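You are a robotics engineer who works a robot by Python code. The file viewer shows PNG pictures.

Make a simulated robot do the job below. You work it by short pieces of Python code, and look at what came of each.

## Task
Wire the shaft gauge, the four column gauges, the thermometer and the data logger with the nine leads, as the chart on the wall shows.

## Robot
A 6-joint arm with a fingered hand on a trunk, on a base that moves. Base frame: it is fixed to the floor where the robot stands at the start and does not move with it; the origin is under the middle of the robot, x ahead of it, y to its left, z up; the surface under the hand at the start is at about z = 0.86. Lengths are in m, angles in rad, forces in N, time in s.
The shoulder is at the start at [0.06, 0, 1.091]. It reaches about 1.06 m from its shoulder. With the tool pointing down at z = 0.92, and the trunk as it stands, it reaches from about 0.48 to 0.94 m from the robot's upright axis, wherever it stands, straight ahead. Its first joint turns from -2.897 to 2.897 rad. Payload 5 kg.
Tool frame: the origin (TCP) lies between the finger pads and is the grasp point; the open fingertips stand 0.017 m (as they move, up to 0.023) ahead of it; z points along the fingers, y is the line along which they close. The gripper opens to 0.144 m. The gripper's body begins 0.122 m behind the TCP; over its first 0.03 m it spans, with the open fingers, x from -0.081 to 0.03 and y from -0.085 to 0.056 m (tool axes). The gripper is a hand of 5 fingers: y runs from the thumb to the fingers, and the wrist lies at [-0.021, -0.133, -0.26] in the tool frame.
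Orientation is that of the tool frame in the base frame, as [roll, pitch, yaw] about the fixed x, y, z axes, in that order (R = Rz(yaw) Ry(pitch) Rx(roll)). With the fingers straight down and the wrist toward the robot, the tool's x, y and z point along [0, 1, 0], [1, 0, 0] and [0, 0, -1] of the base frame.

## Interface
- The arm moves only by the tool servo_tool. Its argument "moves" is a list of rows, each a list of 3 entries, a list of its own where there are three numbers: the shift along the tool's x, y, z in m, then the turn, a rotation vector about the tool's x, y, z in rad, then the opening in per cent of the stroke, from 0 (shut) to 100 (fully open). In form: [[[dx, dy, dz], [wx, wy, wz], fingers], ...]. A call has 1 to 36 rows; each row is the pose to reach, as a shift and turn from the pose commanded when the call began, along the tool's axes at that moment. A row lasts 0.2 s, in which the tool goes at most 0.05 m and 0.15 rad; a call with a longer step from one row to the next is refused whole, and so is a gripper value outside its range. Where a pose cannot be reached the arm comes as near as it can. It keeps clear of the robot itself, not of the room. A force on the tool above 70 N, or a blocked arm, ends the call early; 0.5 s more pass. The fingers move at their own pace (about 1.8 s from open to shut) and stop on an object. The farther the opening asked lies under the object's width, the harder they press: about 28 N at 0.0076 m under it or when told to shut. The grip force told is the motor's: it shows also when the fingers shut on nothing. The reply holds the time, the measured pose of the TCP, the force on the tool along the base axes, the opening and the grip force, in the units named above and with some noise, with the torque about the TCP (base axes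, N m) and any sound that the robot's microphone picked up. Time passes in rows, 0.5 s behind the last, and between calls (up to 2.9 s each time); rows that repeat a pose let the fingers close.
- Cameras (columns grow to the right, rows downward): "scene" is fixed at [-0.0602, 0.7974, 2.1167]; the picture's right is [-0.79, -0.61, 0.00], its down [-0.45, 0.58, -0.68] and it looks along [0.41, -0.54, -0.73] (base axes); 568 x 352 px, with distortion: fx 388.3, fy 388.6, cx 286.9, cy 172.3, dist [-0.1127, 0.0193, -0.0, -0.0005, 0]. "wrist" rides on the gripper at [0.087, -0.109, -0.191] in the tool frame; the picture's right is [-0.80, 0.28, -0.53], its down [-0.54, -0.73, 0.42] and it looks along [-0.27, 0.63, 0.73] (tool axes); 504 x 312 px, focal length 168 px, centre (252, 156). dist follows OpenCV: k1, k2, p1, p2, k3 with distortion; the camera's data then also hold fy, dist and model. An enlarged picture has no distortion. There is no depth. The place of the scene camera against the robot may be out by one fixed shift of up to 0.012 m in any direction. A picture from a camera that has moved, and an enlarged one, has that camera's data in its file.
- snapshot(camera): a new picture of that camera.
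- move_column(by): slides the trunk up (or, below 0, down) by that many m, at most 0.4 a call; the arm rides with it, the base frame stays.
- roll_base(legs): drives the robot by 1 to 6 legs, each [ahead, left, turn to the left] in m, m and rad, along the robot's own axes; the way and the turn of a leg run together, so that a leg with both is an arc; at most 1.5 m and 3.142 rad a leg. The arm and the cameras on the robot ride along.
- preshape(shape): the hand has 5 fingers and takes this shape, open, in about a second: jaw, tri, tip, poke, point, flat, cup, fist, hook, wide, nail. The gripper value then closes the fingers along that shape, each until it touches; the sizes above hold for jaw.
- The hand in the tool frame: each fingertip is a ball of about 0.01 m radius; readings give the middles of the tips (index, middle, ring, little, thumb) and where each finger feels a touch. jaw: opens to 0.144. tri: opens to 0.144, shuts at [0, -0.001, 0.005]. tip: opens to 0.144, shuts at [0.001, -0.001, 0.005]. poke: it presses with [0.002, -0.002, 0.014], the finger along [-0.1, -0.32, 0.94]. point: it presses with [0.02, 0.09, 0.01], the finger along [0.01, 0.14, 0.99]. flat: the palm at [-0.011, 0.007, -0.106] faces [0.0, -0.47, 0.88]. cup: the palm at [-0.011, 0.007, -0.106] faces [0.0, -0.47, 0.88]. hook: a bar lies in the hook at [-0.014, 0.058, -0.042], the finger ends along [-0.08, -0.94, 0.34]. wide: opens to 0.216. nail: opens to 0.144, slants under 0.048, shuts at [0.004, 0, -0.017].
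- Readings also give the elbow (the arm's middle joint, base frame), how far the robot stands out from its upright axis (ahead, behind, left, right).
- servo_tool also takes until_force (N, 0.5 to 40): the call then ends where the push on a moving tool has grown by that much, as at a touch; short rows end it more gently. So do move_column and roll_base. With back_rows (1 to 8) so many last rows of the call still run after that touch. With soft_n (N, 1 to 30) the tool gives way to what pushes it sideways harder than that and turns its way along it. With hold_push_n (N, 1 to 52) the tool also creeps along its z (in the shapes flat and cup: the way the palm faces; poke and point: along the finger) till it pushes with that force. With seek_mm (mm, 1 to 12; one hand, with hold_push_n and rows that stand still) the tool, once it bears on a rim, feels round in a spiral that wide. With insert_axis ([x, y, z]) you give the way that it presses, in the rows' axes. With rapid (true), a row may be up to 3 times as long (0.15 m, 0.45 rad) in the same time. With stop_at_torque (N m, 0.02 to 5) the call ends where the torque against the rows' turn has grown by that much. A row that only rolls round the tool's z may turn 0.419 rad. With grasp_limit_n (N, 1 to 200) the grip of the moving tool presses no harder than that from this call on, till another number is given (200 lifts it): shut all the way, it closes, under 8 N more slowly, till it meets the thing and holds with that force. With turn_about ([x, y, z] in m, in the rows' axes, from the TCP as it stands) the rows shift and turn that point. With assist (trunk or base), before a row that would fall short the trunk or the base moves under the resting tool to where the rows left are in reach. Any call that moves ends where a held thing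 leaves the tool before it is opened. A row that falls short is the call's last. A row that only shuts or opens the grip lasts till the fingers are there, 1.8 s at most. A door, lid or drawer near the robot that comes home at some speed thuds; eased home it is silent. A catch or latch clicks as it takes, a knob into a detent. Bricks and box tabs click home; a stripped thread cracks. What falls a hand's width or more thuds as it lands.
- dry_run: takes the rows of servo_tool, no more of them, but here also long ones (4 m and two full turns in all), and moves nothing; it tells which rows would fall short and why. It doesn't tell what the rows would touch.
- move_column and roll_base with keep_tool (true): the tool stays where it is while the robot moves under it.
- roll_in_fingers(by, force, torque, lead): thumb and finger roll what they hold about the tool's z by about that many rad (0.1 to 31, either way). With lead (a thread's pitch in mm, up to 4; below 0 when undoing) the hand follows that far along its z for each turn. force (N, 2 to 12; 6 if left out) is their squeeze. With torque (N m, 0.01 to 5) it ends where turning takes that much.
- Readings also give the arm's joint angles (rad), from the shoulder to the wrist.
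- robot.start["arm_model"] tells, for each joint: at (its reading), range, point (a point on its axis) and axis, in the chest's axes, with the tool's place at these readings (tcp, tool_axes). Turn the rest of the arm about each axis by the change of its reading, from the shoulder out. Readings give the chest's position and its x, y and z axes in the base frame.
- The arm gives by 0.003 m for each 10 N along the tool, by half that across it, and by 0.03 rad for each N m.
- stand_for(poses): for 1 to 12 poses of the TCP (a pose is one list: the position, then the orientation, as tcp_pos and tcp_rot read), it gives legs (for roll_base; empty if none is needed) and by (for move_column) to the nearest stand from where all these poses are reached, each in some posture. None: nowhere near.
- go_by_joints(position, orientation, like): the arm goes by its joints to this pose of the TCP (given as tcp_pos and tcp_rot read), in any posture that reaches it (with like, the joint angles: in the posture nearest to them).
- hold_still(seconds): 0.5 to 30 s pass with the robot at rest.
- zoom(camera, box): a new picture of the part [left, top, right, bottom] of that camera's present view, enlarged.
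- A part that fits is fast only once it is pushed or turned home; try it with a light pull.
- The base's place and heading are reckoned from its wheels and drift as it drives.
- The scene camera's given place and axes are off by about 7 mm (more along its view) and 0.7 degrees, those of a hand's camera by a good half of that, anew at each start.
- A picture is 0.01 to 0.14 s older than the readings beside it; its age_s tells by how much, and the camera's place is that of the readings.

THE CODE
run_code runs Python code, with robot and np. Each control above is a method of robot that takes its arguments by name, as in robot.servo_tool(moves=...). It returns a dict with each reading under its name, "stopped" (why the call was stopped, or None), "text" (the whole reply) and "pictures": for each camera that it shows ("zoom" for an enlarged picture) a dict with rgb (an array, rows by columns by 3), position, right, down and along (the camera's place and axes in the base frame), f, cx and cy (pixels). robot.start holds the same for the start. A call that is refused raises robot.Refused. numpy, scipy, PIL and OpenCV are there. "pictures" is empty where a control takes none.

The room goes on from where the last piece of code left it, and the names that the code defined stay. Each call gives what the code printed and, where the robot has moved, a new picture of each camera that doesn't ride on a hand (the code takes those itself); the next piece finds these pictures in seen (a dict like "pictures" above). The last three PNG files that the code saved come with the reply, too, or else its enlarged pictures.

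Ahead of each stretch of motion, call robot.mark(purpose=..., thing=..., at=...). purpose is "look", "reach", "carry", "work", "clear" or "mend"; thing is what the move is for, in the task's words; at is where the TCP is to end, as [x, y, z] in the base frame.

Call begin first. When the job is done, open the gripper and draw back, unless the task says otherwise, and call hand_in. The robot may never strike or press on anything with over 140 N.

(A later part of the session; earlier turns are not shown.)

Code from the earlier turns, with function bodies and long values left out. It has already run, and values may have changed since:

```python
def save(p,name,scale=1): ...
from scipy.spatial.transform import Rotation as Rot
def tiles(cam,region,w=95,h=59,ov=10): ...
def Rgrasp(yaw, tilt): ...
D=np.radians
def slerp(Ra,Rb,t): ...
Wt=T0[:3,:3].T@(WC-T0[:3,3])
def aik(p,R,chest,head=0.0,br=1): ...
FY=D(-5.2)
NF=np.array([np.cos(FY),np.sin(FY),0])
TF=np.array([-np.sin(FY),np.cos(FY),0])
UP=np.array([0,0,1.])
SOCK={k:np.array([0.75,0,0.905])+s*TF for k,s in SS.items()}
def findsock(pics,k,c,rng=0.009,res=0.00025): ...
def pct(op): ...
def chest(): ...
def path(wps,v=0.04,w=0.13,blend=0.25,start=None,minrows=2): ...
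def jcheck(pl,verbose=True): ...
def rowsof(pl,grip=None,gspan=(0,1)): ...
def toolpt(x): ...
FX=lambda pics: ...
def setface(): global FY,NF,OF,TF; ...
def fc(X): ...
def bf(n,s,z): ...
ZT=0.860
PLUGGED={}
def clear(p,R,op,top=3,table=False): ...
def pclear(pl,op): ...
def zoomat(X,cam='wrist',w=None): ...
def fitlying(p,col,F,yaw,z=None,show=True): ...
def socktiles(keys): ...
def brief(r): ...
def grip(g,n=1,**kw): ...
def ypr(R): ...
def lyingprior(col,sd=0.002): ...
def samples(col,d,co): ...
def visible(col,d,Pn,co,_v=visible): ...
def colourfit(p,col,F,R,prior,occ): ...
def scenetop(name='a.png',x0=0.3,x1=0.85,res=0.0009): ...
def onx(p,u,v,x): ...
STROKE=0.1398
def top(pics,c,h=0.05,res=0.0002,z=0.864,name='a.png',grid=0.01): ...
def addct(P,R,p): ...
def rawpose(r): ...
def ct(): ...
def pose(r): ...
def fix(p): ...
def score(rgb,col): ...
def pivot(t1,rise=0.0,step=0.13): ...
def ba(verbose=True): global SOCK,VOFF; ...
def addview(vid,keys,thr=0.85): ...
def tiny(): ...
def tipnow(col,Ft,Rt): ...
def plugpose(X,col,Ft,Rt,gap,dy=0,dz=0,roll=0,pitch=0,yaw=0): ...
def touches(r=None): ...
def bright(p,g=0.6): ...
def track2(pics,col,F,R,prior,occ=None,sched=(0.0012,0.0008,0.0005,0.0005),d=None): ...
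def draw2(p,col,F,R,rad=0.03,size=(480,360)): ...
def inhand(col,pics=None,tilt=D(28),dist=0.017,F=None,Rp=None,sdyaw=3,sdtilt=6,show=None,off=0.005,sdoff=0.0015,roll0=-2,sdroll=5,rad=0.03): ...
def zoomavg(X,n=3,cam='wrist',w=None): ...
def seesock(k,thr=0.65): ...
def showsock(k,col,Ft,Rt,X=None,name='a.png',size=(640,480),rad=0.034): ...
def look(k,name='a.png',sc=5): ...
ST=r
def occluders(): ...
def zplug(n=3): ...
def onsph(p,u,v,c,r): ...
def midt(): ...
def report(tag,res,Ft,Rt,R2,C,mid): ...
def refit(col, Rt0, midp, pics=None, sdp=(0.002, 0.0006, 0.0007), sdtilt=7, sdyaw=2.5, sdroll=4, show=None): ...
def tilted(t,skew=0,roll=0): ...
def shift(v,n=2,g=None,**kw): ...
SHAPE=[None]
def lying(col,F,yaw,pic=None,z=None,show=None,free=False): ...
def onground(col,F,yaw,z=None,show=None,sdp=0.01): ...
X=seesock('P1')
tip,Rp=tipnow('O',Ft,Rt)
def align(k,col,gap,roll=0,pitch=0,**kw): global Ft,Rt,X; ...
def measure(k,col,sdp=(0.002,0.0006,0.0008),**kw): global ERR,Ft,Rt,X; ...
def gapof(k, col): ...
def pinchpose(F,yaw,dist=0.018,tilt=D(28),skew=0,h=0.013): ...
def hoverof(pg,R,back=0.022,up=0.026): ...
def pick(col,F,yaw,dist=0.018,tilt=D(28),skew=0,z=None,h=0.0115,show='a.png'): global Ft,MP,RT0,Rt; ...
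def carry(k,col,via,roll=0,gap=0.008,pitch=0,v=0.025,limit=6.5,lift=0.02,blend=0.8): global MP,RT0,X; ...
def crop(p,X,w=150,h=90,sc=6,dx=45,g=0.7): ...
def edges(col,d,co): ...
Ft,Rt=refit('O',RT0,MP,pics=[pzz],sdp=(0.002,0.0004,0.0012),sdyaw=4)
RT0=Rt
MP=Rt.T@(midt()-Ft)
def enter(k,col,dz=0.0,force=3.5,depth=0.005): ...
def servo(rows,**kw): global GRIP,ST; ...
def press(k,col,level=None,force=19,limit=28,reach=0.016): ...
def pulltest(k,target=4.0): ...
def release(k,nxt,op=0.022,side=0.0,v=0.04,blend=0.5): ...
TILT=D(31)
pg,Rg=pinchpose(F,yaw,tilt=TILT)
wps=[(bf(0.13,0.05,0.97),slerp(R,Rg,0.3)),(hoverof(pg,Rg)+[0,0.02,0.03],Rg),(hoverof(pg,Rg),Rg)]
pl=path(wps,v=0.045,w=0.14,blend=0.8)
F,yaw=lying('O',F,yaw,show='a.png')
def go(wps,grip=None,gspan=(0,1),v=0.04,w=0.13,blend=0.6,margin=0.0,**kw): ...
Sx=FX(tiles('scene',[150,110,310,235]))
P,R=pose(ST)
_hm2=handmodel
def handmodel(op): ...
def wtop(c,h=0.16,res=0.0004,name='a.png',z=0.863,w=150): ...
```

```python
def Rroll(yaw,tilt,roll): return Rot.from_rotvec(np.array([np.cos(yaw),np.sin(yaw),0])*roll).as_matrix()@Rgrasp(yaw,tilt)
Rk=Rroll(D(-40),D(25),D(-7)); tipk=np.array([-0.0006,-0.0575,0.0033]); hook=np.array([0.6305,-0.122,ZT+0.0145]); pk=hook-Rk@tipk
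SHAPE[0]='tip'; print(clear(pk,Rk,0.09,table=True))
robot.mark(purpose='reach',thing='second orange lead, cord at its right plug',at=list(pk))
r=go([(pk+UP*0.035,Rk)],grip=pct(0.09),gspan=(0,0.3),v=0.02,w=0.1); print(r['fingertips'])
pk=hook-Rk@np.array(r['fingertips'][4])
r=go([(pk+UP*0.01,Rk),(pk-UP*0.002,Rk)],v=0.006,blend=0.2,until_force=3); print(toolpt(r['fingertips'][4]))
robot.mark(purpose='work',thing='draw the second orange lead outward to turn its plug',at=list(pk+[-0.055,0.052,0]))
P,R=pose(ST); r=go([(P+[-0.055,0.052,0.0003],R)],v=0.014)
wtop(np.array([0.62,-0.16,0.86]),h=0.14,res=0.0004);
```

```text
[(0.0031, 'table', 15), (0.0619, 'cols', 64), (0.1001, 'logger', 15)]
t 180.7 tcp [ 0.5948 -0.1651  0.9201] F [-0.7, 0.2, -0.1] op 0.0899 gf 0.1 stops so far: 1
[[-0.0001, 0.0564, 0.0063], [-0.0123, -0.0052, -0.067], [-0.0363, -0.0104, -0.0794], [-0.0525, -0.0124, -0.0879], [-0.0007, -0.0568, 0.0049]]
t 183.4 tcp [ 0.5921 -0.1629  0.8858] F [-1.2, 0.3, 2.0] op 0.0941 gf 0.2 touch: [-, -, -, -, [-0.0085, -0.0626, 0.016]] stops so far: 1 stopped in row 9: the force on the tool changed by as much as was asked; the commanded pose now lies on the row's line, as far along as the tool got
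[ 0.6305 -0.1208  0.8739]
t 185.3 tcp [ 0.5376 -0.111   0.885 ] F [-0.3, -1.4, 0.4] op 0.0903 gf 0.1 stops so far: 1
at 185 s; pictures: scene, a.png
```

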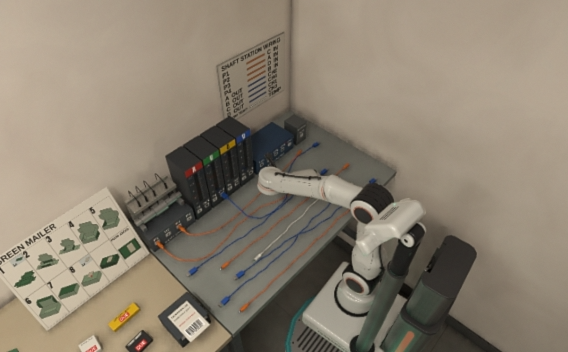

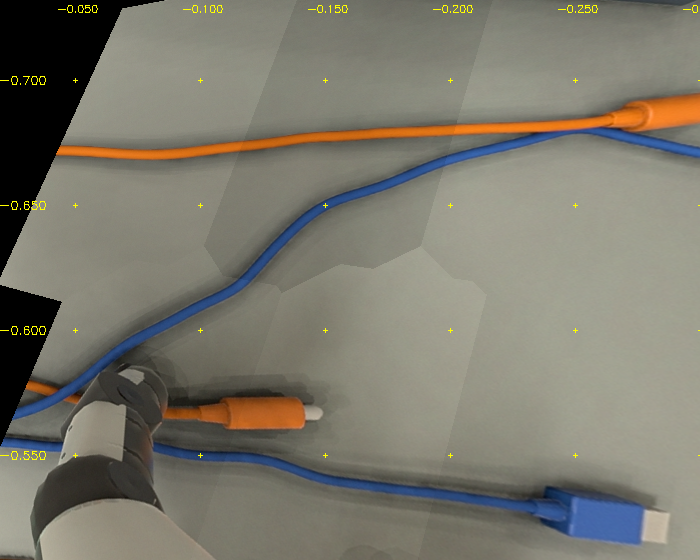

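```python
SHAPE[0]=None
F=np.array([0.567,-0.140,0.866]); yaw=D(-90); SK=D(9)
pg,Rg=pinchpose(F,yaw,tilt=TILT,skew=SK); print(aik(pg,Rg,chest()),clear(pg,Rg,0.022),clear(hoverof(pg,Rg),Rg,0.022))
robot.mark(purpose='reach',thing='second orange lead, right plug',at=list(pg))
P,R=pose(ST)
r=go([(P+[0.004,-0.002,0.03],R),(hoverof(pg,Rg)+[-0.004,0,0.004],Rg)],grip=pct(0.021),gspan=(0.2,0.35),v=0.012,w=0.1,blend=0.4)
F,yaw=lying('O',F,yaw); wtop(np.array([0.57,-0.13,0.86]),h=0.08,res=0.0003,w=100);
```

```text
[ 0.0984  0.3741  0.      1.6566 -1.3023  2.0948  2.4623] [(0.0139, 'cols', 63), (0.0919, 'logger', 62), (0.1261, 'BO', 63)] [(0.0133, 'cols', 63), (0.1073, 'logger', 24), (0.1366, 'BO', 62)]
t 188.3 tcp [ 0.5637 -0.1058  0.8867] F [-1.2, -0.5, 0.0] op 0.0214 gf 0.0 stops so far: 1
lying [ 0.5654 -0.1372  0.866 ] yaw -92.4 nsz [ 0.1753 -0.1523  0.866 ] med 0.00011
 fit [ 0.5655 -0.1372  0.8661] [-92.4   0.   -0. ] nsz [ 0.1752 -0.1523  0.8661] n 17 -39
at 188 s; pictures: scene, a.png
```

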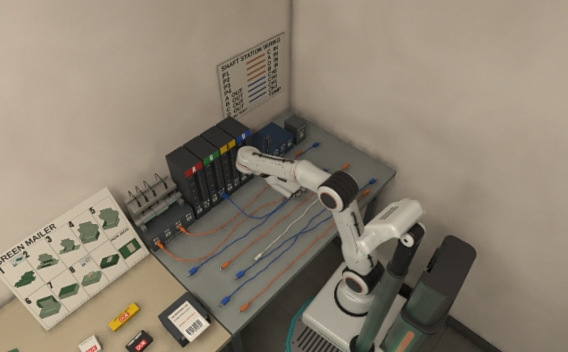

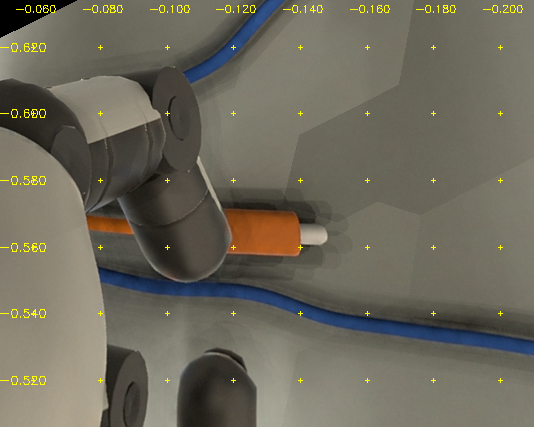

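```python
THING='second orange lead, right plug'
def pick(col,F,yaw,dist=0.018,tilt=D(28),skew=0,z=None,h=0.0115,side=0.0,show='a.png'):
    global Ft,Rt,MP,RT0
    pg,R=pinchpose(F,yaw,dist,tilt,skew,h); pg=pg+R[:,1]*side; print('clear',clear(pg,R,ST['opening'],2))
    r=go([(pg+UP*0.017,R),(pg+UP*0.006,R)],v=0.012,blend=0.3)
    r=go([(pg-UP*0.003,R)],v=0.003,until_force=3); print(' z',pose(ST)[0][2],pg[2])
    r=grip(0,3,grasp_limit_n=5,hold_push_n=3); print(' z',pose(ST)[0][2],r['fingertips'][0],r['fingertips'][4])
    Ft,Rt,MP=onground(col,F,yaw+skew*0.5,z=z,show=show); RT0=Rt
pick('O',F,yaw,tilt=TILT,skew=SK,side=-0.003)
```

```text
clear [(0.0048, 'cols', 63), (0.0856, 'logger', 62)]
t 189.8 tcp [ 0.5695 -0.1258  0.8622] F [-0.8, 0.2, 0.2] op 0.0212 gf 0.0 stops so far: 1
t 191.2 tcp [ 0.57   -0.1252  0.8578] F [-0.9, -0.7, 2.1] op 0.0214 gf 0.0 stops so far: 1 stopped in row 5: the force on the tool changed by as much as was asked; the commanded pose now lies on the row's line, as far along as the tool got
 z 0.8577525202526222 0.8555544751234743
t 193.7 tcp [ 0.5698 -0.1252  0.8582] F [-0.2, 0.7, 1.1] op 0.0045 gf 4.7 mean force: [-0.68, 0.41, 2.32] touch: [[0.0025, 0.0034, -0.0075], -, -, -, [0.0002, -0.007, -0.0103]] stops so far: 1
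 z 0.8581841445000007 [0.0052, 0.0115, -0.0165] [0.0031, -0.0155, -0.0184]
ground n11 [-22, -10] pinch [-0.0178  0.0024  0.0093] tilt 30.9 skew 2.4 roll 0.1 ypr [-85.9   0.1  -0. ]
at 194 s; pictures: scene, a.png
```

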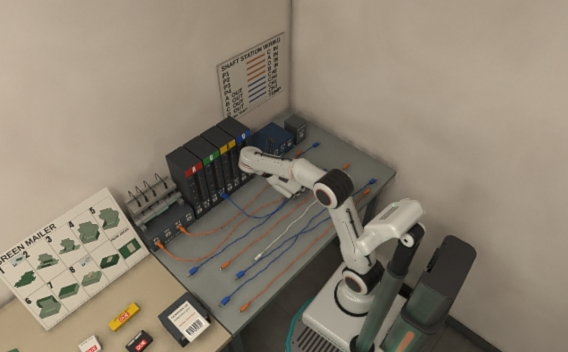

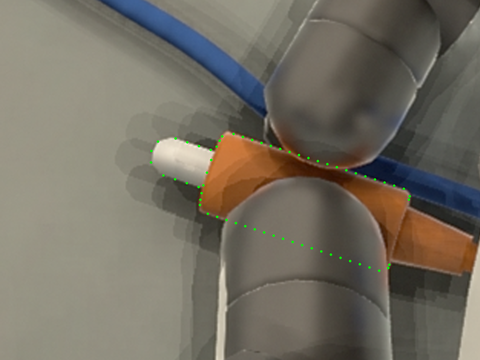

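```python
scenetop('a.png')
p=robot.snapshot(camera='wrist')['pictures']['wrist']; save(p,'b.png',2)
p=zoomavg(toolpt([0,0,0]),2); save(bright(p),'c.png',2)
```

```text
at 194 s; pictures: a.png, b.png, c.png
```

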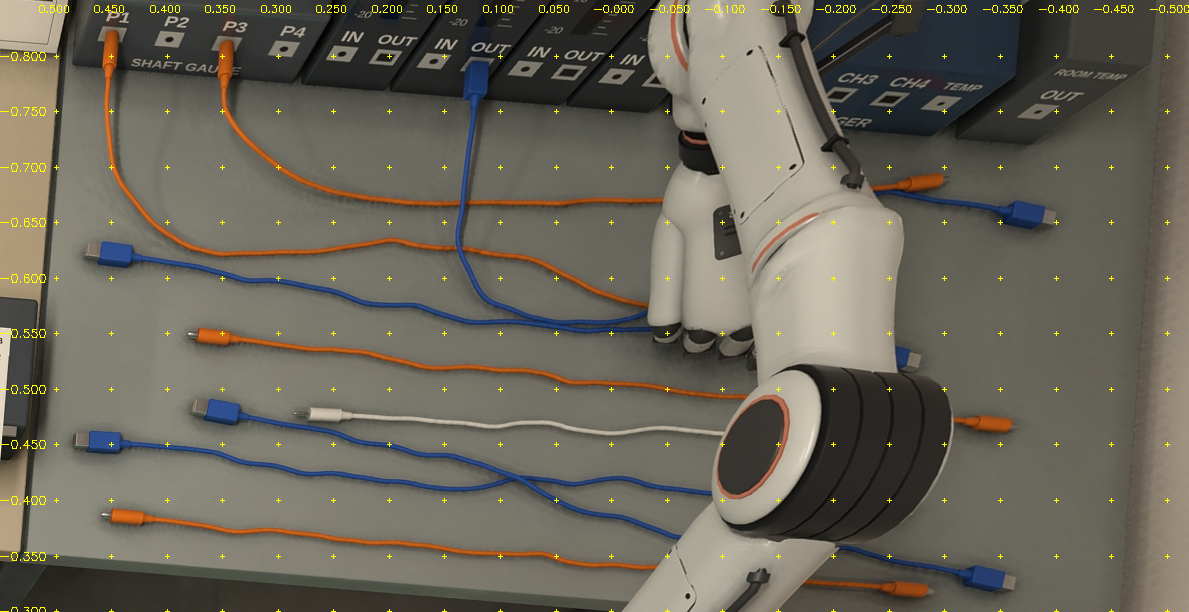

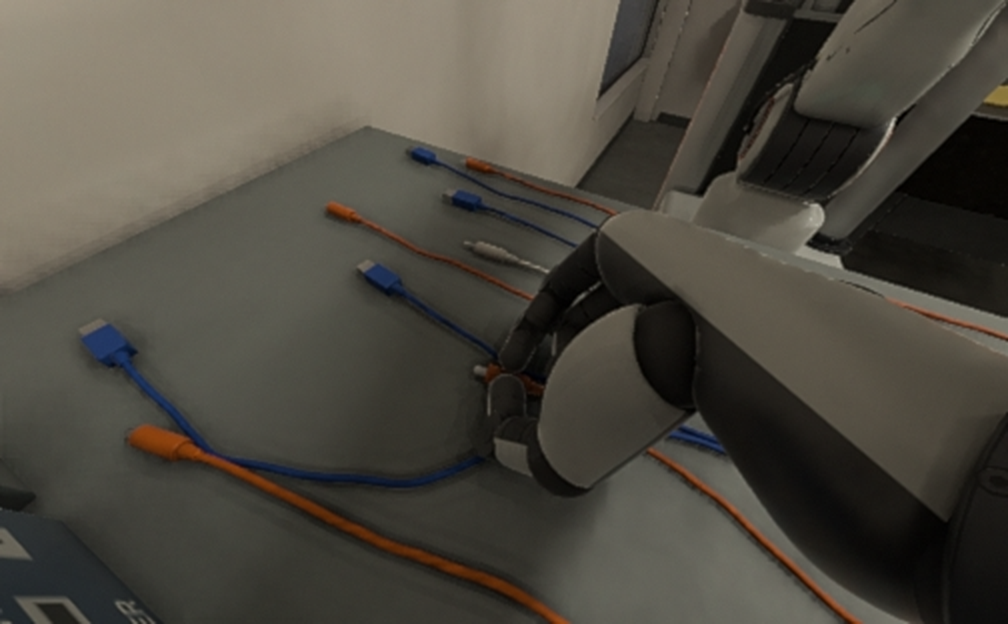

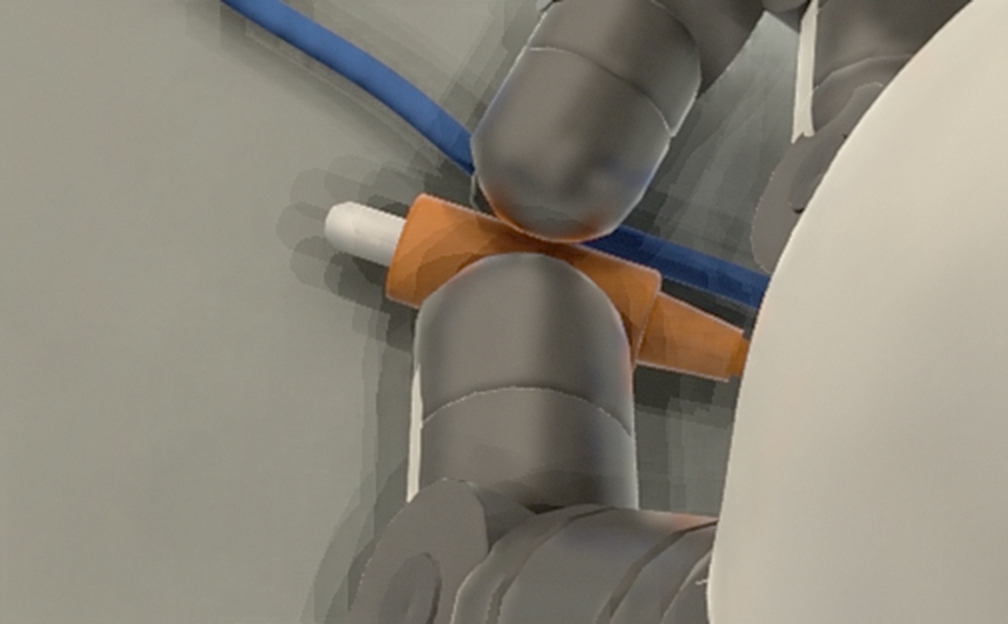

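```python
tiny()
```

```text
at 194 s; pictures: t.png
```

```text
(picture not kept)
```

```python
ph_,Rh_=plugpose('CI','O',Ft,Rt,-0.011,roll=D(13))
robot.mark(purpose='carry',thing=THING+' to CI',at=list(ph_))
P,R=pose(ST)
r=go([(P+UP*0.016-NF*0.002,R)],v=0.007,grasp_limit_n=8)
print(r['touch'],r['fingertips'][0],r['fingertips'][4])
Ft,Rt=refit('O',RT0,MP,show='a.png')
p=robot.snapshot(camera='wrist')['pictures']['wrist']; save(p,'b.png',2)
```

```text
t 195.2 tcp [ 0.5679 -0.1247  0.8736] F [-0.4, 0.0, -0.5] op 0.0032 gf 3.8 touch: [[0.003, 0.0046, -0.0079], -, -, -, [-0.0003, -0.007, -0.0088]] stops so far: 1
[[0.003, 0.0046, -0.0079], None, None, None, [-0.0003, -0.007, -0.0088]] [0.005, 0.0108, -0.0149] [0.0034, -0.0146, -0.0165]
refit n10 [-22, -20, -20, -20] pinch [-0.0165  0.0026  0.0092] tilt 25.3 skew 1.8 roll -0.2 ypr [-85.5   5.6  -0. ]
at 195 s; pictures: scene, a.png, b.png
```

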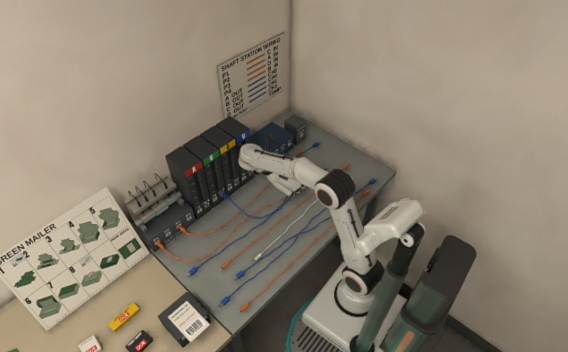

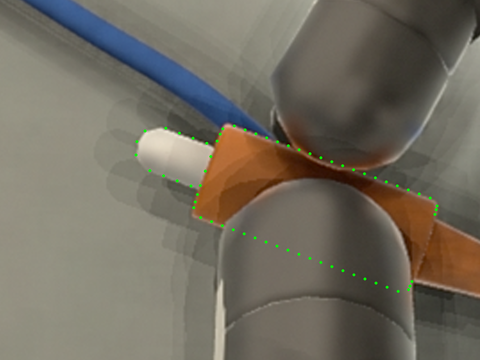

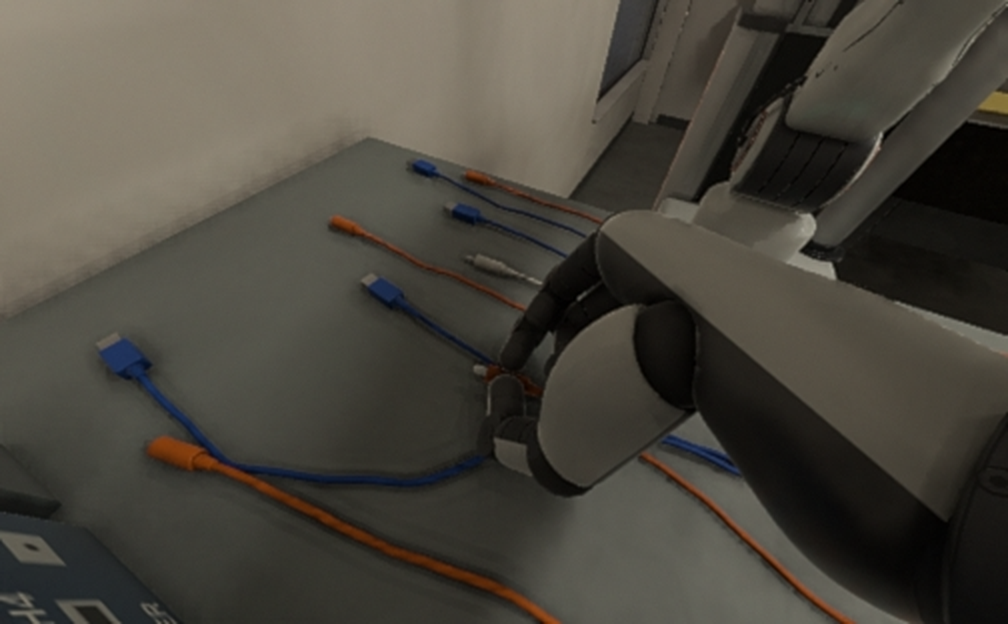

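```python
MP=Rt.T@(midt()-Ft); RT0=Rt
print(fc(pose(ST)[0]))
for ro in (10,13,16):
  for pi_ in (0,-2):
    ph_,Rh_=plugpose('CI','O',Ft,Rt,-0.011,roll=D(ro),pitch=D(pi_)); print(ro,pi_,clear(ph_,Rh_,0.004,4))
ROLL=D(13)
pt,Rtg=plugpose('CI','O',Ft,Rt,0.008,roll=ROLL)
P,R=pose(ST)
via=[((0.185,-0.115,0.90),0.4),((0.15,-0.02,0.915),0.8),((0.10,0.07,0.91),1.0)]
wps=[(P+UP*0.008,R)]+[(bf(*c),slerp(R,Rtg,t)) for c,t in via]+[(pt-NF*0.02,Rtg),(pt,Rtg)]
pl=path(wps,v=0.025,w=0.1,blend=0.8); print(len(pl),pclear(pl,0.004),jcheck(pl))
tiny()
```

```text
[ 0.1739 -0.1396  0.8736]
10 0 [(0.0052, 'cols', 4), (0.0068, 'BO', 17), (0.0805, 'logger', 9), (0.1164, 'shafttop', 64)]
10 -2 [(-0.0014, 'cols', 64), (0.0079, 'BO', 17), (0.0803, 'logger', 9), (0.1136, 'shafttop', 64)]
13 0 [(0.0052, 'cols', 4), (0.0086, 'BO', 17), (0.0795, 'logger', 9), (0.1274, 'shafttop', 64)]
13 -2 [(-0.0016, 'cols', 64), (0.0096, 'BO', 17), (0.0793, 'logger', 9), (0.1248, 'shafttop', 64)]
16 0 [(0.0052, 'cols', 4), (0.0103, 'BO', 17), (0.0786, 'logger', 9), (0.1361, 'shaft', 19)]
16 -2 [(-0.0017, 'cols', 64), (0.0112, 'BO', 16), (0.0785, 'logger', 9), (0.1358, 'shaft', 19)]
rows 21 ok True dq [0.02 0.07 0.   0.07 0.04 0.08 0.05] min [-0.2  -0.15  0.    1.61 -1.34  1.22  1.92] max [ 0.1   0.38  0.    2.05 -0.94  2.18  2.42]
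21 ((0.0108, 'BO', 16), 20) True
at 195 s; pictures: t.png
```

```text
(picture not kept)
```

```python
carry('CI','O',via=via,roll=ROLL,limit=14,lift=0.008)
print(ST['touch'])
measure('CI','O',sdp=(0.002,0.0004,0.0012),sdyaw=4)
showsock('CI','O',Ft,Rt,X)
p=robot.snapshot(camera='wrist')['pictures']['wrist']; save(p,'b.png',2)
```

```text
at home [(0.0044, 'cols', 4), (0.0086, 'BO', 17), (0.0793, 'logger', 9)]
path ((0.0091, 'BO', 16), 20) 21
t 199.9 tcp [0.7274 0.1065 0.8996] F [0.3, 0.5, -1.0] op 0.0022 gf 6.0 touch: [[0.001, 0.0043, -0.0081], -, -, -, [-0.0006, -0.0071, -0.0079]] stops so far: 1
[[0.001, 0.0043, -0.0081], None, None, None, [-0.0006, -0.0071, -0.0079]]
refit n10 [-23, -22, -22, -22] pinch [-0.0165  0.0027  0.0094] tilt 25.4 skew 0.3 roll -0.2 ypr [-2.9  0.3 13. ]
socket CI seen 0.88 off (n,s) [-0.9 -1.5]
tip-sock [11.6  2.9  0.5]
at 200 s; pictures: scene, a.png, b.png
```

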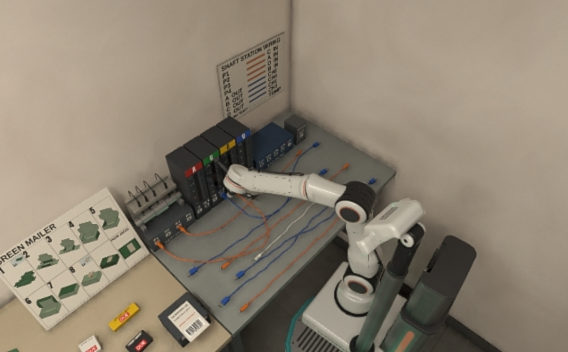

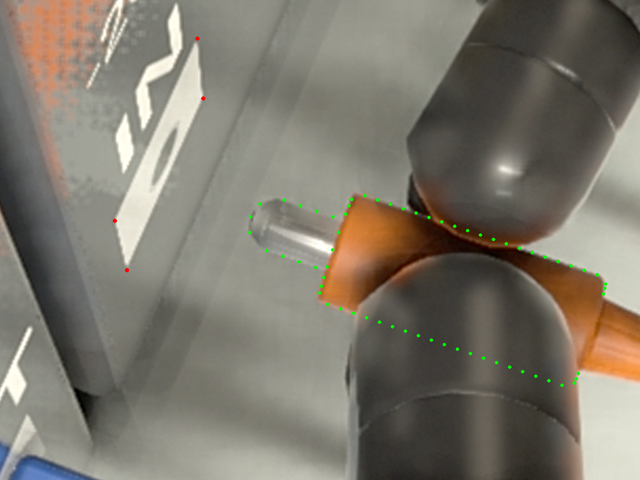

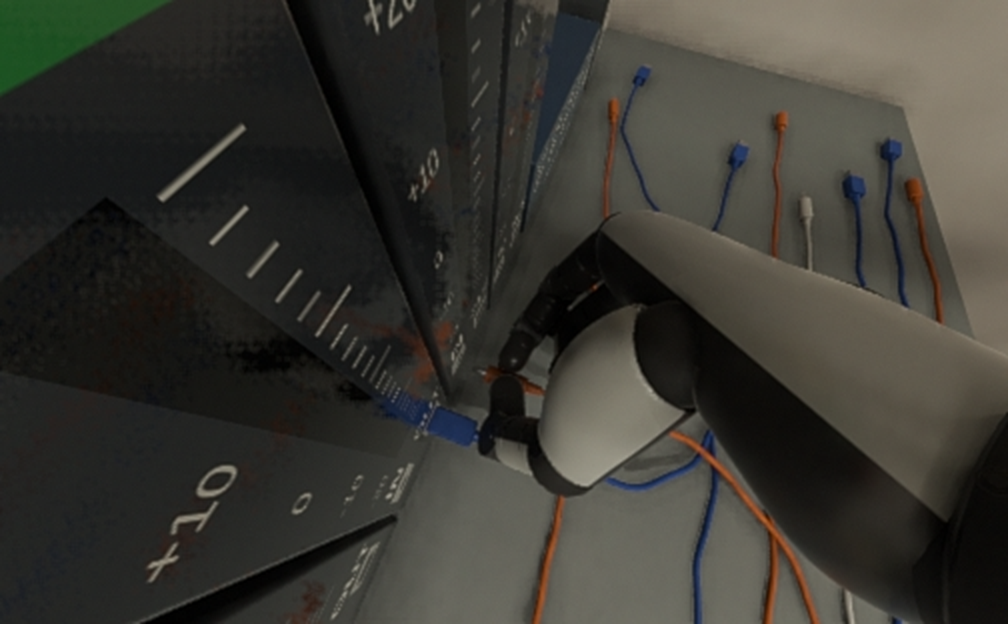

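```python
RT0=Rt; MP=Rt.T@(midt()-Ft)
align('CI','O',0.004,roll=ROLL)
if np.abs(ERR[1:]).max()<0.0018:
    enter('CI','O'); measure('CI','O')
showsock('CI','O',Ft,Rt,X)
```

```text
t 200.8 tcp [0.7347 0.1035 0.8984] F [0.4, 0.0, -0.7] op 0.0032 gf 6.9 touch: [[0.0007, 0.0037, -0.0083], -, -, -, [0.0, -0.0074, -0.0079]] stops so far: 1
refit n11 [-21, -21, -21, -21] pinch [-0.0169  0.0028  0.0096] tilt 25.0 skew 0.5 roll -0.2 ypr [-4.9  0.4 13.2]
socket CI seen 0.82 off (n,s) [-0.9 -1.2]
tip-sock [ 4.2 -0.4 -0.4]
t 202.8 tcp [0.7402 0.1038 0.8996] F [-1.3, -0.9, -0.7] op 0.0023 gf 10.4 touch: [[0.002, 0.0041, -0.0084], -, -, -, [0.0017, -0.0064, -0.0077]] stops so far: 1 stopped in row 7: the force on the tool changed by as much as was asked; the commanded pose now lies on the row's line, as far along as the tool got
depth by hand 0.0013
refit n10 [-21, -21, -21, -20] pinch [-0.0164  0.0026  0.0098] tilt 25.9 skew -0.0 roll -0.2 ypr [-4.  -0.4 13.2]
socket CI seen 0.73 off (n,s) [-1.  -1.1]
tip-sock [-0.6 -0.1 -0.2]
at 203 s; pictures: scene, a.png
```

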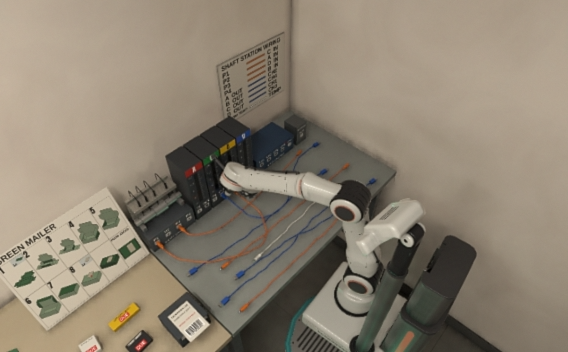

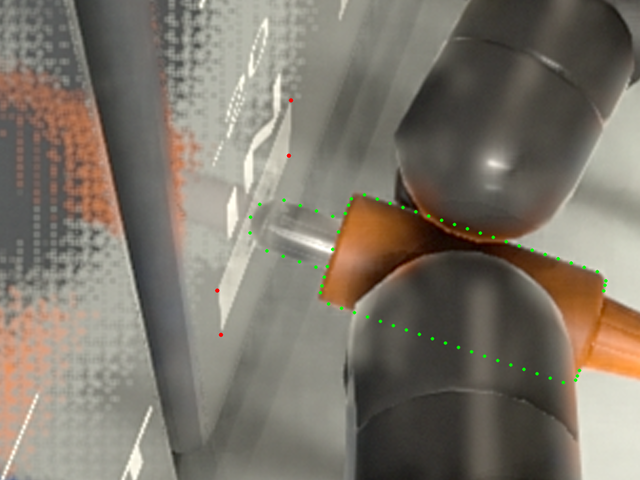

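```python
P,R=pose(ST)
r=go([(P+NF*0.005,R)],v=0.0015,until_force=4)
print((pose(ST)[0]-P)@NF, r['torque'])
measure('CI','O'); showsock('CI','O',Ft,Rt,X)
```

```text
t 204.9 tcp [0.7431 0.1026 0.8983] F [-1.2, 0.3, -1.8] op 0.0026 gf 14.3 touch: [[0.0018, 0.0048, -0.0071], -, -, -, [0.0002, -0.0065, -0.007]] stops so far: 1 stopped in row 6: the force on the tool changed by as much as was asked; the commanded pose now lies on the row's line, as far along as the tool got
0.002986346542324405 [0.01, -0.01, 0.02]
refit n10 [-19, -18, -18, -18] pinch [-0.0172  0.0029  0.0094] tilt 29.7 skew 0.2 roll -0.2 ypr [-3.5 -4.2 13.2]
socket CI seen 0.70 off (n,s) [-0.8 -0.8]
tip-sock [-3.  -0.8 -2.3]
at 205 s; pictures: scene, a.png
```

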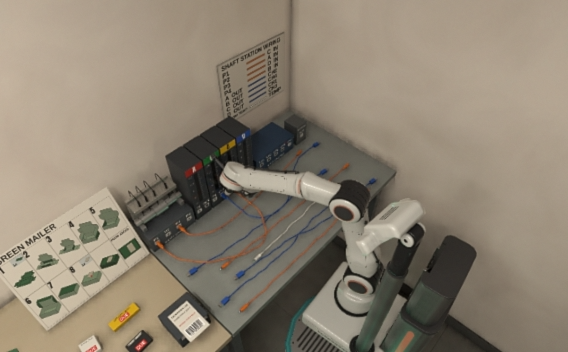

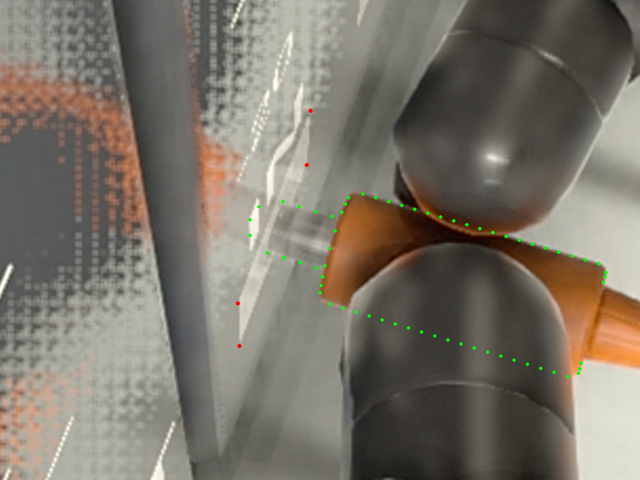

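```python
ok=press('CI','O',-UP*0.0015+TF*0.0004)
print('snap',ok)
if ok:
    pulltest('CI')
Ft,Rt=refit('O',RT0,MP,sdp=(0.003,0.0006,0.001)); tip,_=tipnow('O',Ft,Rt); print(fc(tip)-fc(X)); showsock('CI','O',Ft,Rt,X)
```

```text
t 205.9 tcp [0.7444 0.1033 0.8977] F [-3.9, -0.6, -0.6] op 0.0022 gf 26.6 touch: [[0.002, 0.0051, -0.0076], -, -, -, [0.0006, -0.0056, -0.0079]] stops so far: 1
Traceback (most recent call last):
  File "code106", line 2, in <module>
    ok=press('CI','O',-UP*0.0015+TF*0.0004)
  File "code89", line 13, in press
    r=go([(P+NF*reach,R)],v=0.002,until_force=force); print('torque',r['torque'],'adv %.4f'%((pose(ST)[0]-P)@NF)); return 'snap' in r['text']
  File "code92", line 7, in go
    c=pclear(pl,op); assert c[0][0]>min(margin,c0-0.001),('CLEARANCE',c)
                            ^^^^^^^^^^^^^^^^^^^^^^^^^^^^
AssertionError: ('CLEARANCE', ((-0.0071, 'cols', 64), 10))
at 206 s; pictures: scene
```

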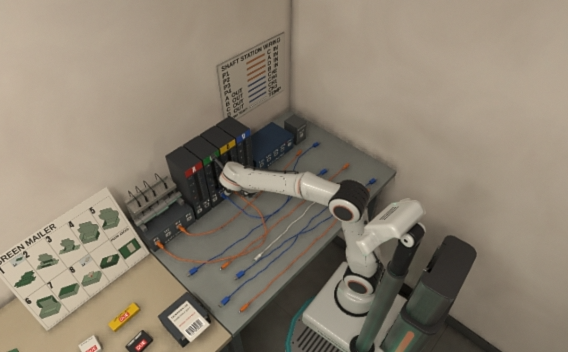

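```python
def press(k,col,level=None,force=19,limit=28,reach=0.016):
    if level is not None: r=shift(level+NF*0.001,3,grasp_limit_n=limit)
    P,R=pose(ST)
    r=go([(P+NF*reach,R)],v=0.002,until_force=force,margin=-0.03); print('torque',r['torque'],'adv %.4f'%((pose(ST)[0]-P)@NF)); return 'snap' in r['text']
P,R=pose(ST); print(clear(P+NF*0.0065,R,0.002))
ok=press('CI','O',None,force=17)
print('snap',ok)
if ok:
    pulltest('CI')
Ft,Rt=refit('O',RT0,MP,sdp=(0.003,0.0006,0.001)); tip,_=tipnow('O',Ft,Rt); print(fc(tip)-fc(X)); showsock('CI','O',Ft,Rt,X)
```

```text
[(0.0024, 'cols', 64), (0.008, 'BO', 17), (0.0792, 'logger', 9)]
t 209.0 tcp [0.7529 0.1025 0.8968] F [-4.7, 0.0, -0.6] op 0.0030 gf 27.9 touch: [[0.0013, 0.0052, -0.0083], -, -, -, [-0.0025, -0.0061, -0.0096]] heard: snap stops so far: 1 stopped in row 11: the force on the tool changed by as much as was asked; the commanded pose now lies on the row's line, as far along as the tool got
torque [0.0, -0.04, 0.0] adv 0.0086
snap True
t 210.0 tcp [0.7511 0.1026 0.8963] F [6.6, -1.1, -3.0] op 0.0025 gf 27.5 touch: [[0.0037, 0.0048, -0.0073], -, -, -, [-0.0003, -0.0062, -0.0091]] stops so far: 1
pull 6.7 N, tool back 0.0018
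refit n9 [-20, -19, -19, -10] pinch [-0.0159  0.0025  0.0101] tilt 25.9 skew 0.5 roll -0.2 ypr [-4.9 -0.8 13.2]
[-0.0109 -0.0014 -0.0034]
at 210 s; pictures: scene, a.png
```

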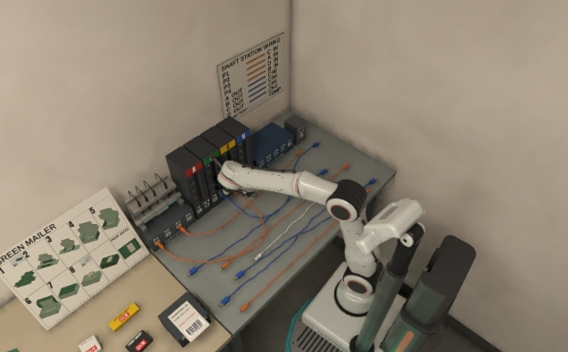

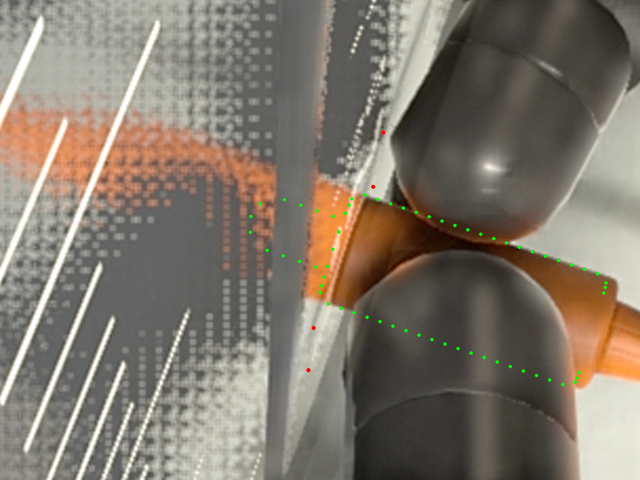

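```python
PLUGGED['CI']='O'
S=scenetop('a.png')
wtop([0.66,-0.27],h=0.16,name='b.png')
```

```text
at 210 s; pictures: a.png, b.png
```

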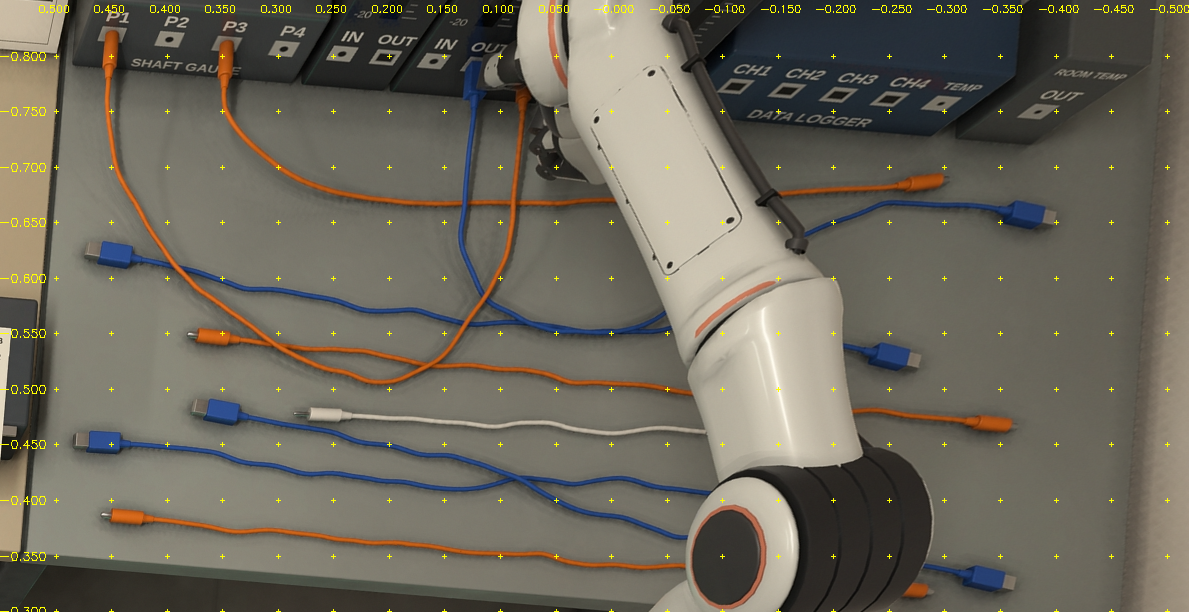

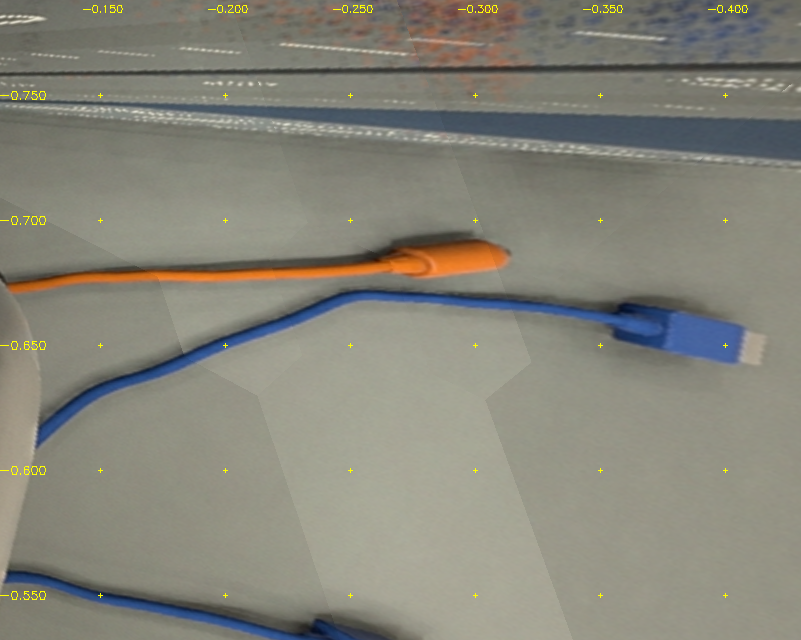

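```python
F,yaw=lying('B',np.array([0.623,0.460,0.866]),D(80),pic=zoomavg(np.array([0.62,0.45,0.866]),2,'scene'),show='a.png')
pg,Rg=pinchpose(F,yaw,dist=0.019,tilt=D(30),h=0.018)
print(pg,clear(pg,Rg,0.026,4),aik(pg,Rg,chest()))
P,R=pose(ST)
nxt=[(bf(0.09,0.13,0.965),Rgrasp(FY+D(10),D(29))),(bf(0.15,0.33,0.95),Rgrasp(D(60),D(30))),(hoverof(pg,Rg),Rg)]
pl=path([(P-NF*0.008+[0,0,0.022],R)]+nxt,v=0.04,w=0.12,blend=0.5); print(len(pl),pclear(pl,0.024),jcheck(pl))
```

```text
lying [0.6234 0.4604 0.866 ] yaw 78.7 nsz [0.167  0.4481 0.866 ] med 0.00044
 fit [0.6231 0.4613 0.866 ] [78.7 -0.   0. ] nsz [0.1673 0.449  0.866 ] n 26 -12
[0.622 0.448 0.862] [(0.0751, 'P3', 9), (0.0763, 'P1', 9), (0.0938, 'shaft', 9), (0.1274, 'cols', 42)] [-0.6053 -0.0085  0.      2.1245 -0.6832  0.3212  1.4191]
rows 16 ok True dq [0.08 0.09 0.   0.09 0.11 0.11 0.09] min [-0.58 -0.23  0.    1.7  -1.21  0.37  1.22] max [-0.18  0.19  0.    2.15 -0.54  1.37  1.93]
16 ((0.0072, 'CI', 0), 0) True
at 210 s; pictures: a.png
```

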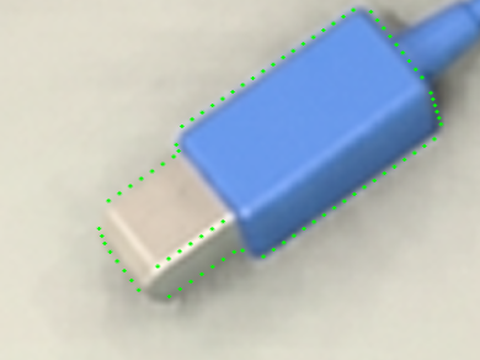

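```python
def release(k,nxt,op=0.022,side=0.0,v=0.04,blend=0.5,op2=None,thing=None,at=None,up=0.022):
    P,R=pose(ST); robot.mark(purpose='clear',thing='plug in '+k,at=list(P-NF*0.02+[0,0,0.035]))
    f=np.array(ST['force'])@NF; P1=P+NF*max(f,0)*0.0003
    pl=[(P1,R,0),(P1+TF*side*0.5,R,0),(P1+TF*side,R,0)]+path([(P1+TF*side-NF*0.008+[0,0,up],R)]+nxt,start=(P1+TF*side,R),v=v,w=0.12,blend=blend)
    assert jcheck(pl,False); assert len(pl)<=36; c=pclear(pl[7:],op); assert c[0][0]>0,c
    rows=rowsof(pl)
    for i,row in enumerate(rows): row[2]=pct(op if (op2 is None or i<7) else op+(op2-op)*min(1,(i-6)/max(1,len(rows)-9)))
    return servo(rows)
r=release('CI',nxt[:1],op=0.02)
THING='second blue lead, left plug'
robot.mark(purpose='reach',thing=THING,at=list(pg))
r=go(nxt[1:],grip=pct(0.024))
F,yaw=lying('B',F,yaw,show='a.png')
p=zoomavg(toolpt(midt()),2); save(bright(p),'b.png',2); print(r['fingertips'])
```

```text
t 212.1 tcp [0.6705 0.1363 0.9666] F [-0.5, 0.0, -0.7] op 0.0210 gf 0.1 stops so far: 1
t 215.0 tcp [0.6107 0.4284 0.8891] F [-0.3, -0.3, 0.3] op 0.0233 gf 0.1 stops so far: 1
lying [0.6214 0.4624 0.866 ] yaw 80.4 nsz [0.1691 0.4499 0.866 ] med 0.00046
 fit [0.6222 0.4625 0.8659] [79.8  0.  -0. ] nsz [0.1684 0.4501 0.8659] n 28 -35
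[[0.0033, 0.023, -0.0144], [-0.0131, -0.006, -0.0668], [-0.0358, -0.0093, -0.079], [-0.0513, -0.0126, -0.0885], [0.0028, -0.0246, -0.0178]]
at 215 s; pictures: scene, a.png, b.png
```

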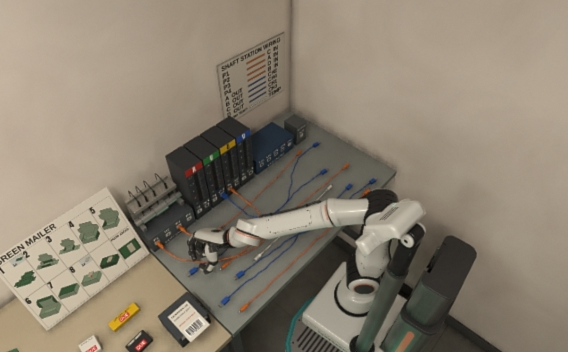

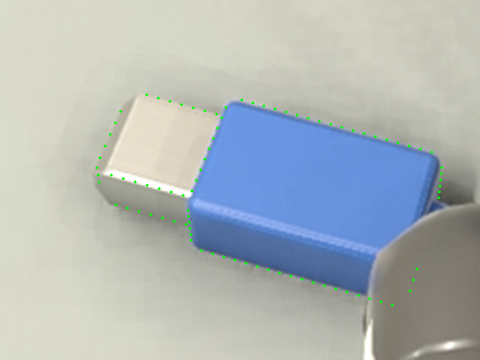

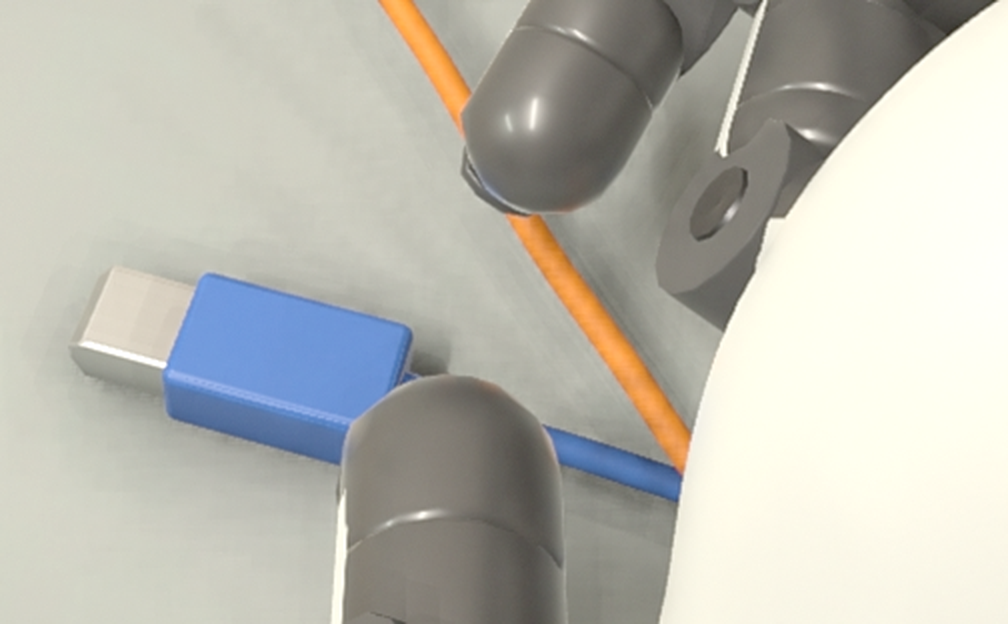

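```python
def pickB(F,yaw,dist=0.019,tilt=D(30),h=0.0172,skew=0,show='a.png',z=None,limit=6):
    global Ft,Rt,MP,RT0
    pg,R=pinchpose(F,yaw,dist,tilt,skew,h); print('clear',clear(pg,R,ST['opening'],2))
    r=go([(pg+UP*0.012,R),(pg,R)],v=0.011,blend=0.3)
    print('at',(pose(ST)[0]-pg).round(4))
    r=grip(0,2,grasp_limit_n=limit); print(r['fingertips'][0],r['fingertips'][4],'ball h',(toolpt(midt())[2]-ZT).round(4))
    Ft,Rt,MP=onground('B',F,yaw,z=z,show=show); RT0=Rt
pickB(F,yaw)
p=zoomavg(toolpt(midt()),2); save(bright(p),'b.png',2)
```

```text
clear [(0.0761, 'P1', 9), (0.0773, 'P3', 9)]
t 217.1 tcp [0.6217 0.449  0.8611] F [-0.5, 0.7, -0.5] op 0.0239 gf 0.1 stops so far: 1
at [ 0.0004 -0.0002 -0.    ]
t 218.8 tcp [0.6218 0.4489 0.8613] F [0.1, -0.1, 1.6] op 0.0083 gf 3.1 mean force: [0.13, 0.2, 0.92] touch: [[-0.0006, 0.0069, -0.0072], -, -, -, [-0.0021, -0.0103, -0.0072]] stops so far: 1
[0.004, 0.0137, -0.0149] [0.0031, -0.0182, -0.0176] ball h 0.0172
ground n15 [-23, -21] pinch [-0.0183  0.0017  0.0112] tilt 29.9 skew 0.9 roll 0.2 ypr [78.8 -0.1  0. ]
at 219 s; pictures: scene, a.png, b.png
```

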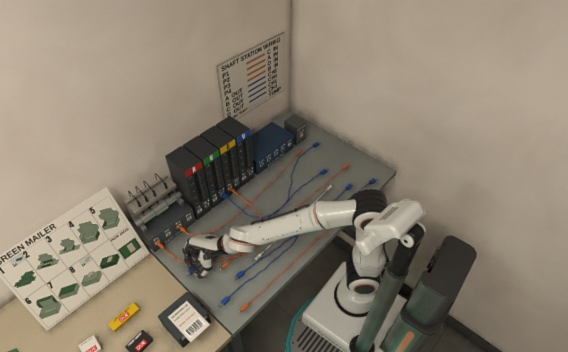

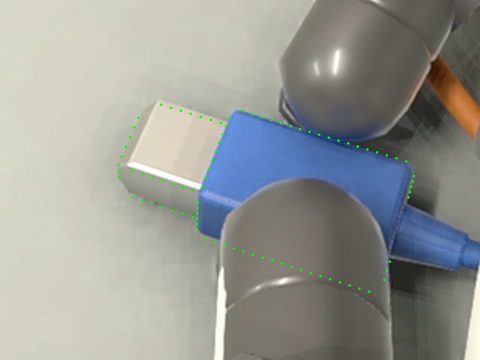

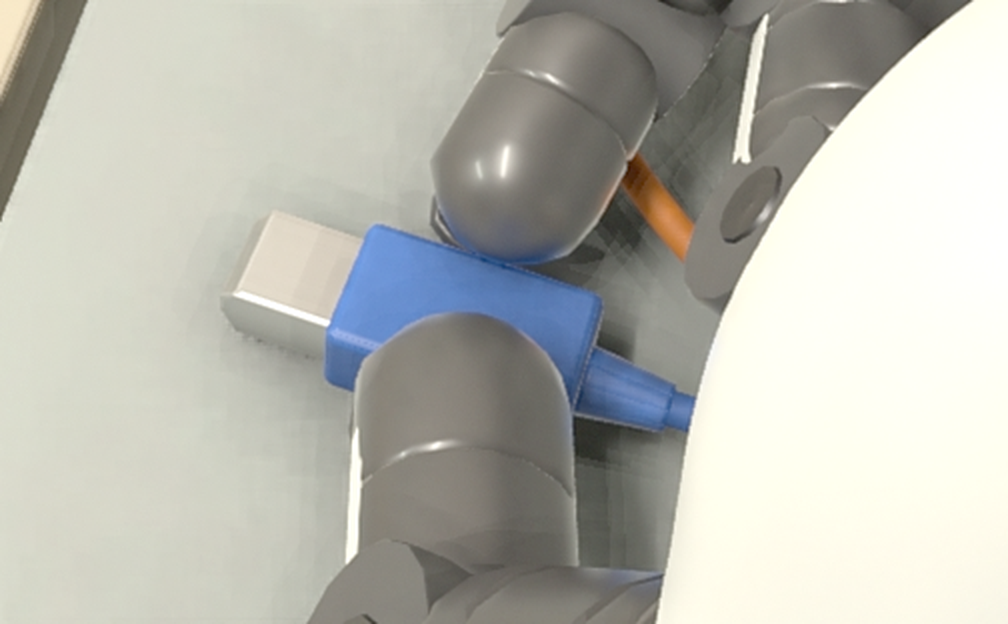

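```python
ph_,Rh_=plugpose('CO','B',Ft,Rt,-0.014); print(clear(ph_,Rh_,0.008,4))
robot.mark(purpose='carry',thing=THING+' to C OUT',at=list(ph_))
P,R=pose(ST)
r=go([(P+UP*0.012,R)],v=0.005,grasp_limit_n=16)
print(r['touch'],r['fingertips'][0],r['fingertips'][4])
Ft,Rt=refit('B',RT0,MP,sdp=(0.002,0.0006,0.0015),show='a.png')
p=zoomavg(toolpt(midt()),2); save(bright(p),'b.png',2)
```

```text
[(0.0016, 'CI', 17), (0.0071, 'cols', 0), (0.018, 'BO', 19), (0.0491, 'logger', 9)]
t 220.0 tcp [0.6213 0.4487 0.8731] F [-0.2, -1.0, -1.1] op 0.0083 gf 7.0 touch: [[-0.0014, 0.0065, -0.0078], -, -, -, [-0.0033, -0.0102, -0.0069]] stops so far: 1
[[-0.0014, 0.0065, -0.0078], None, None, None, [-0.0033, -0.0102, -0.0069]] [0.0043, 0.0124, -0.0151] [0.0031, -0.0182, -0.0176]
refit n20 [-31, -29, -26, -24, -24, -24] pinch [-0.0178  0.0026  0.0118] tilt 28.4 skew 1.0 roll 2.6 ypr [78.6  1.3  2.4]
at 220 s; pictures: scene, a.png, b.png
```

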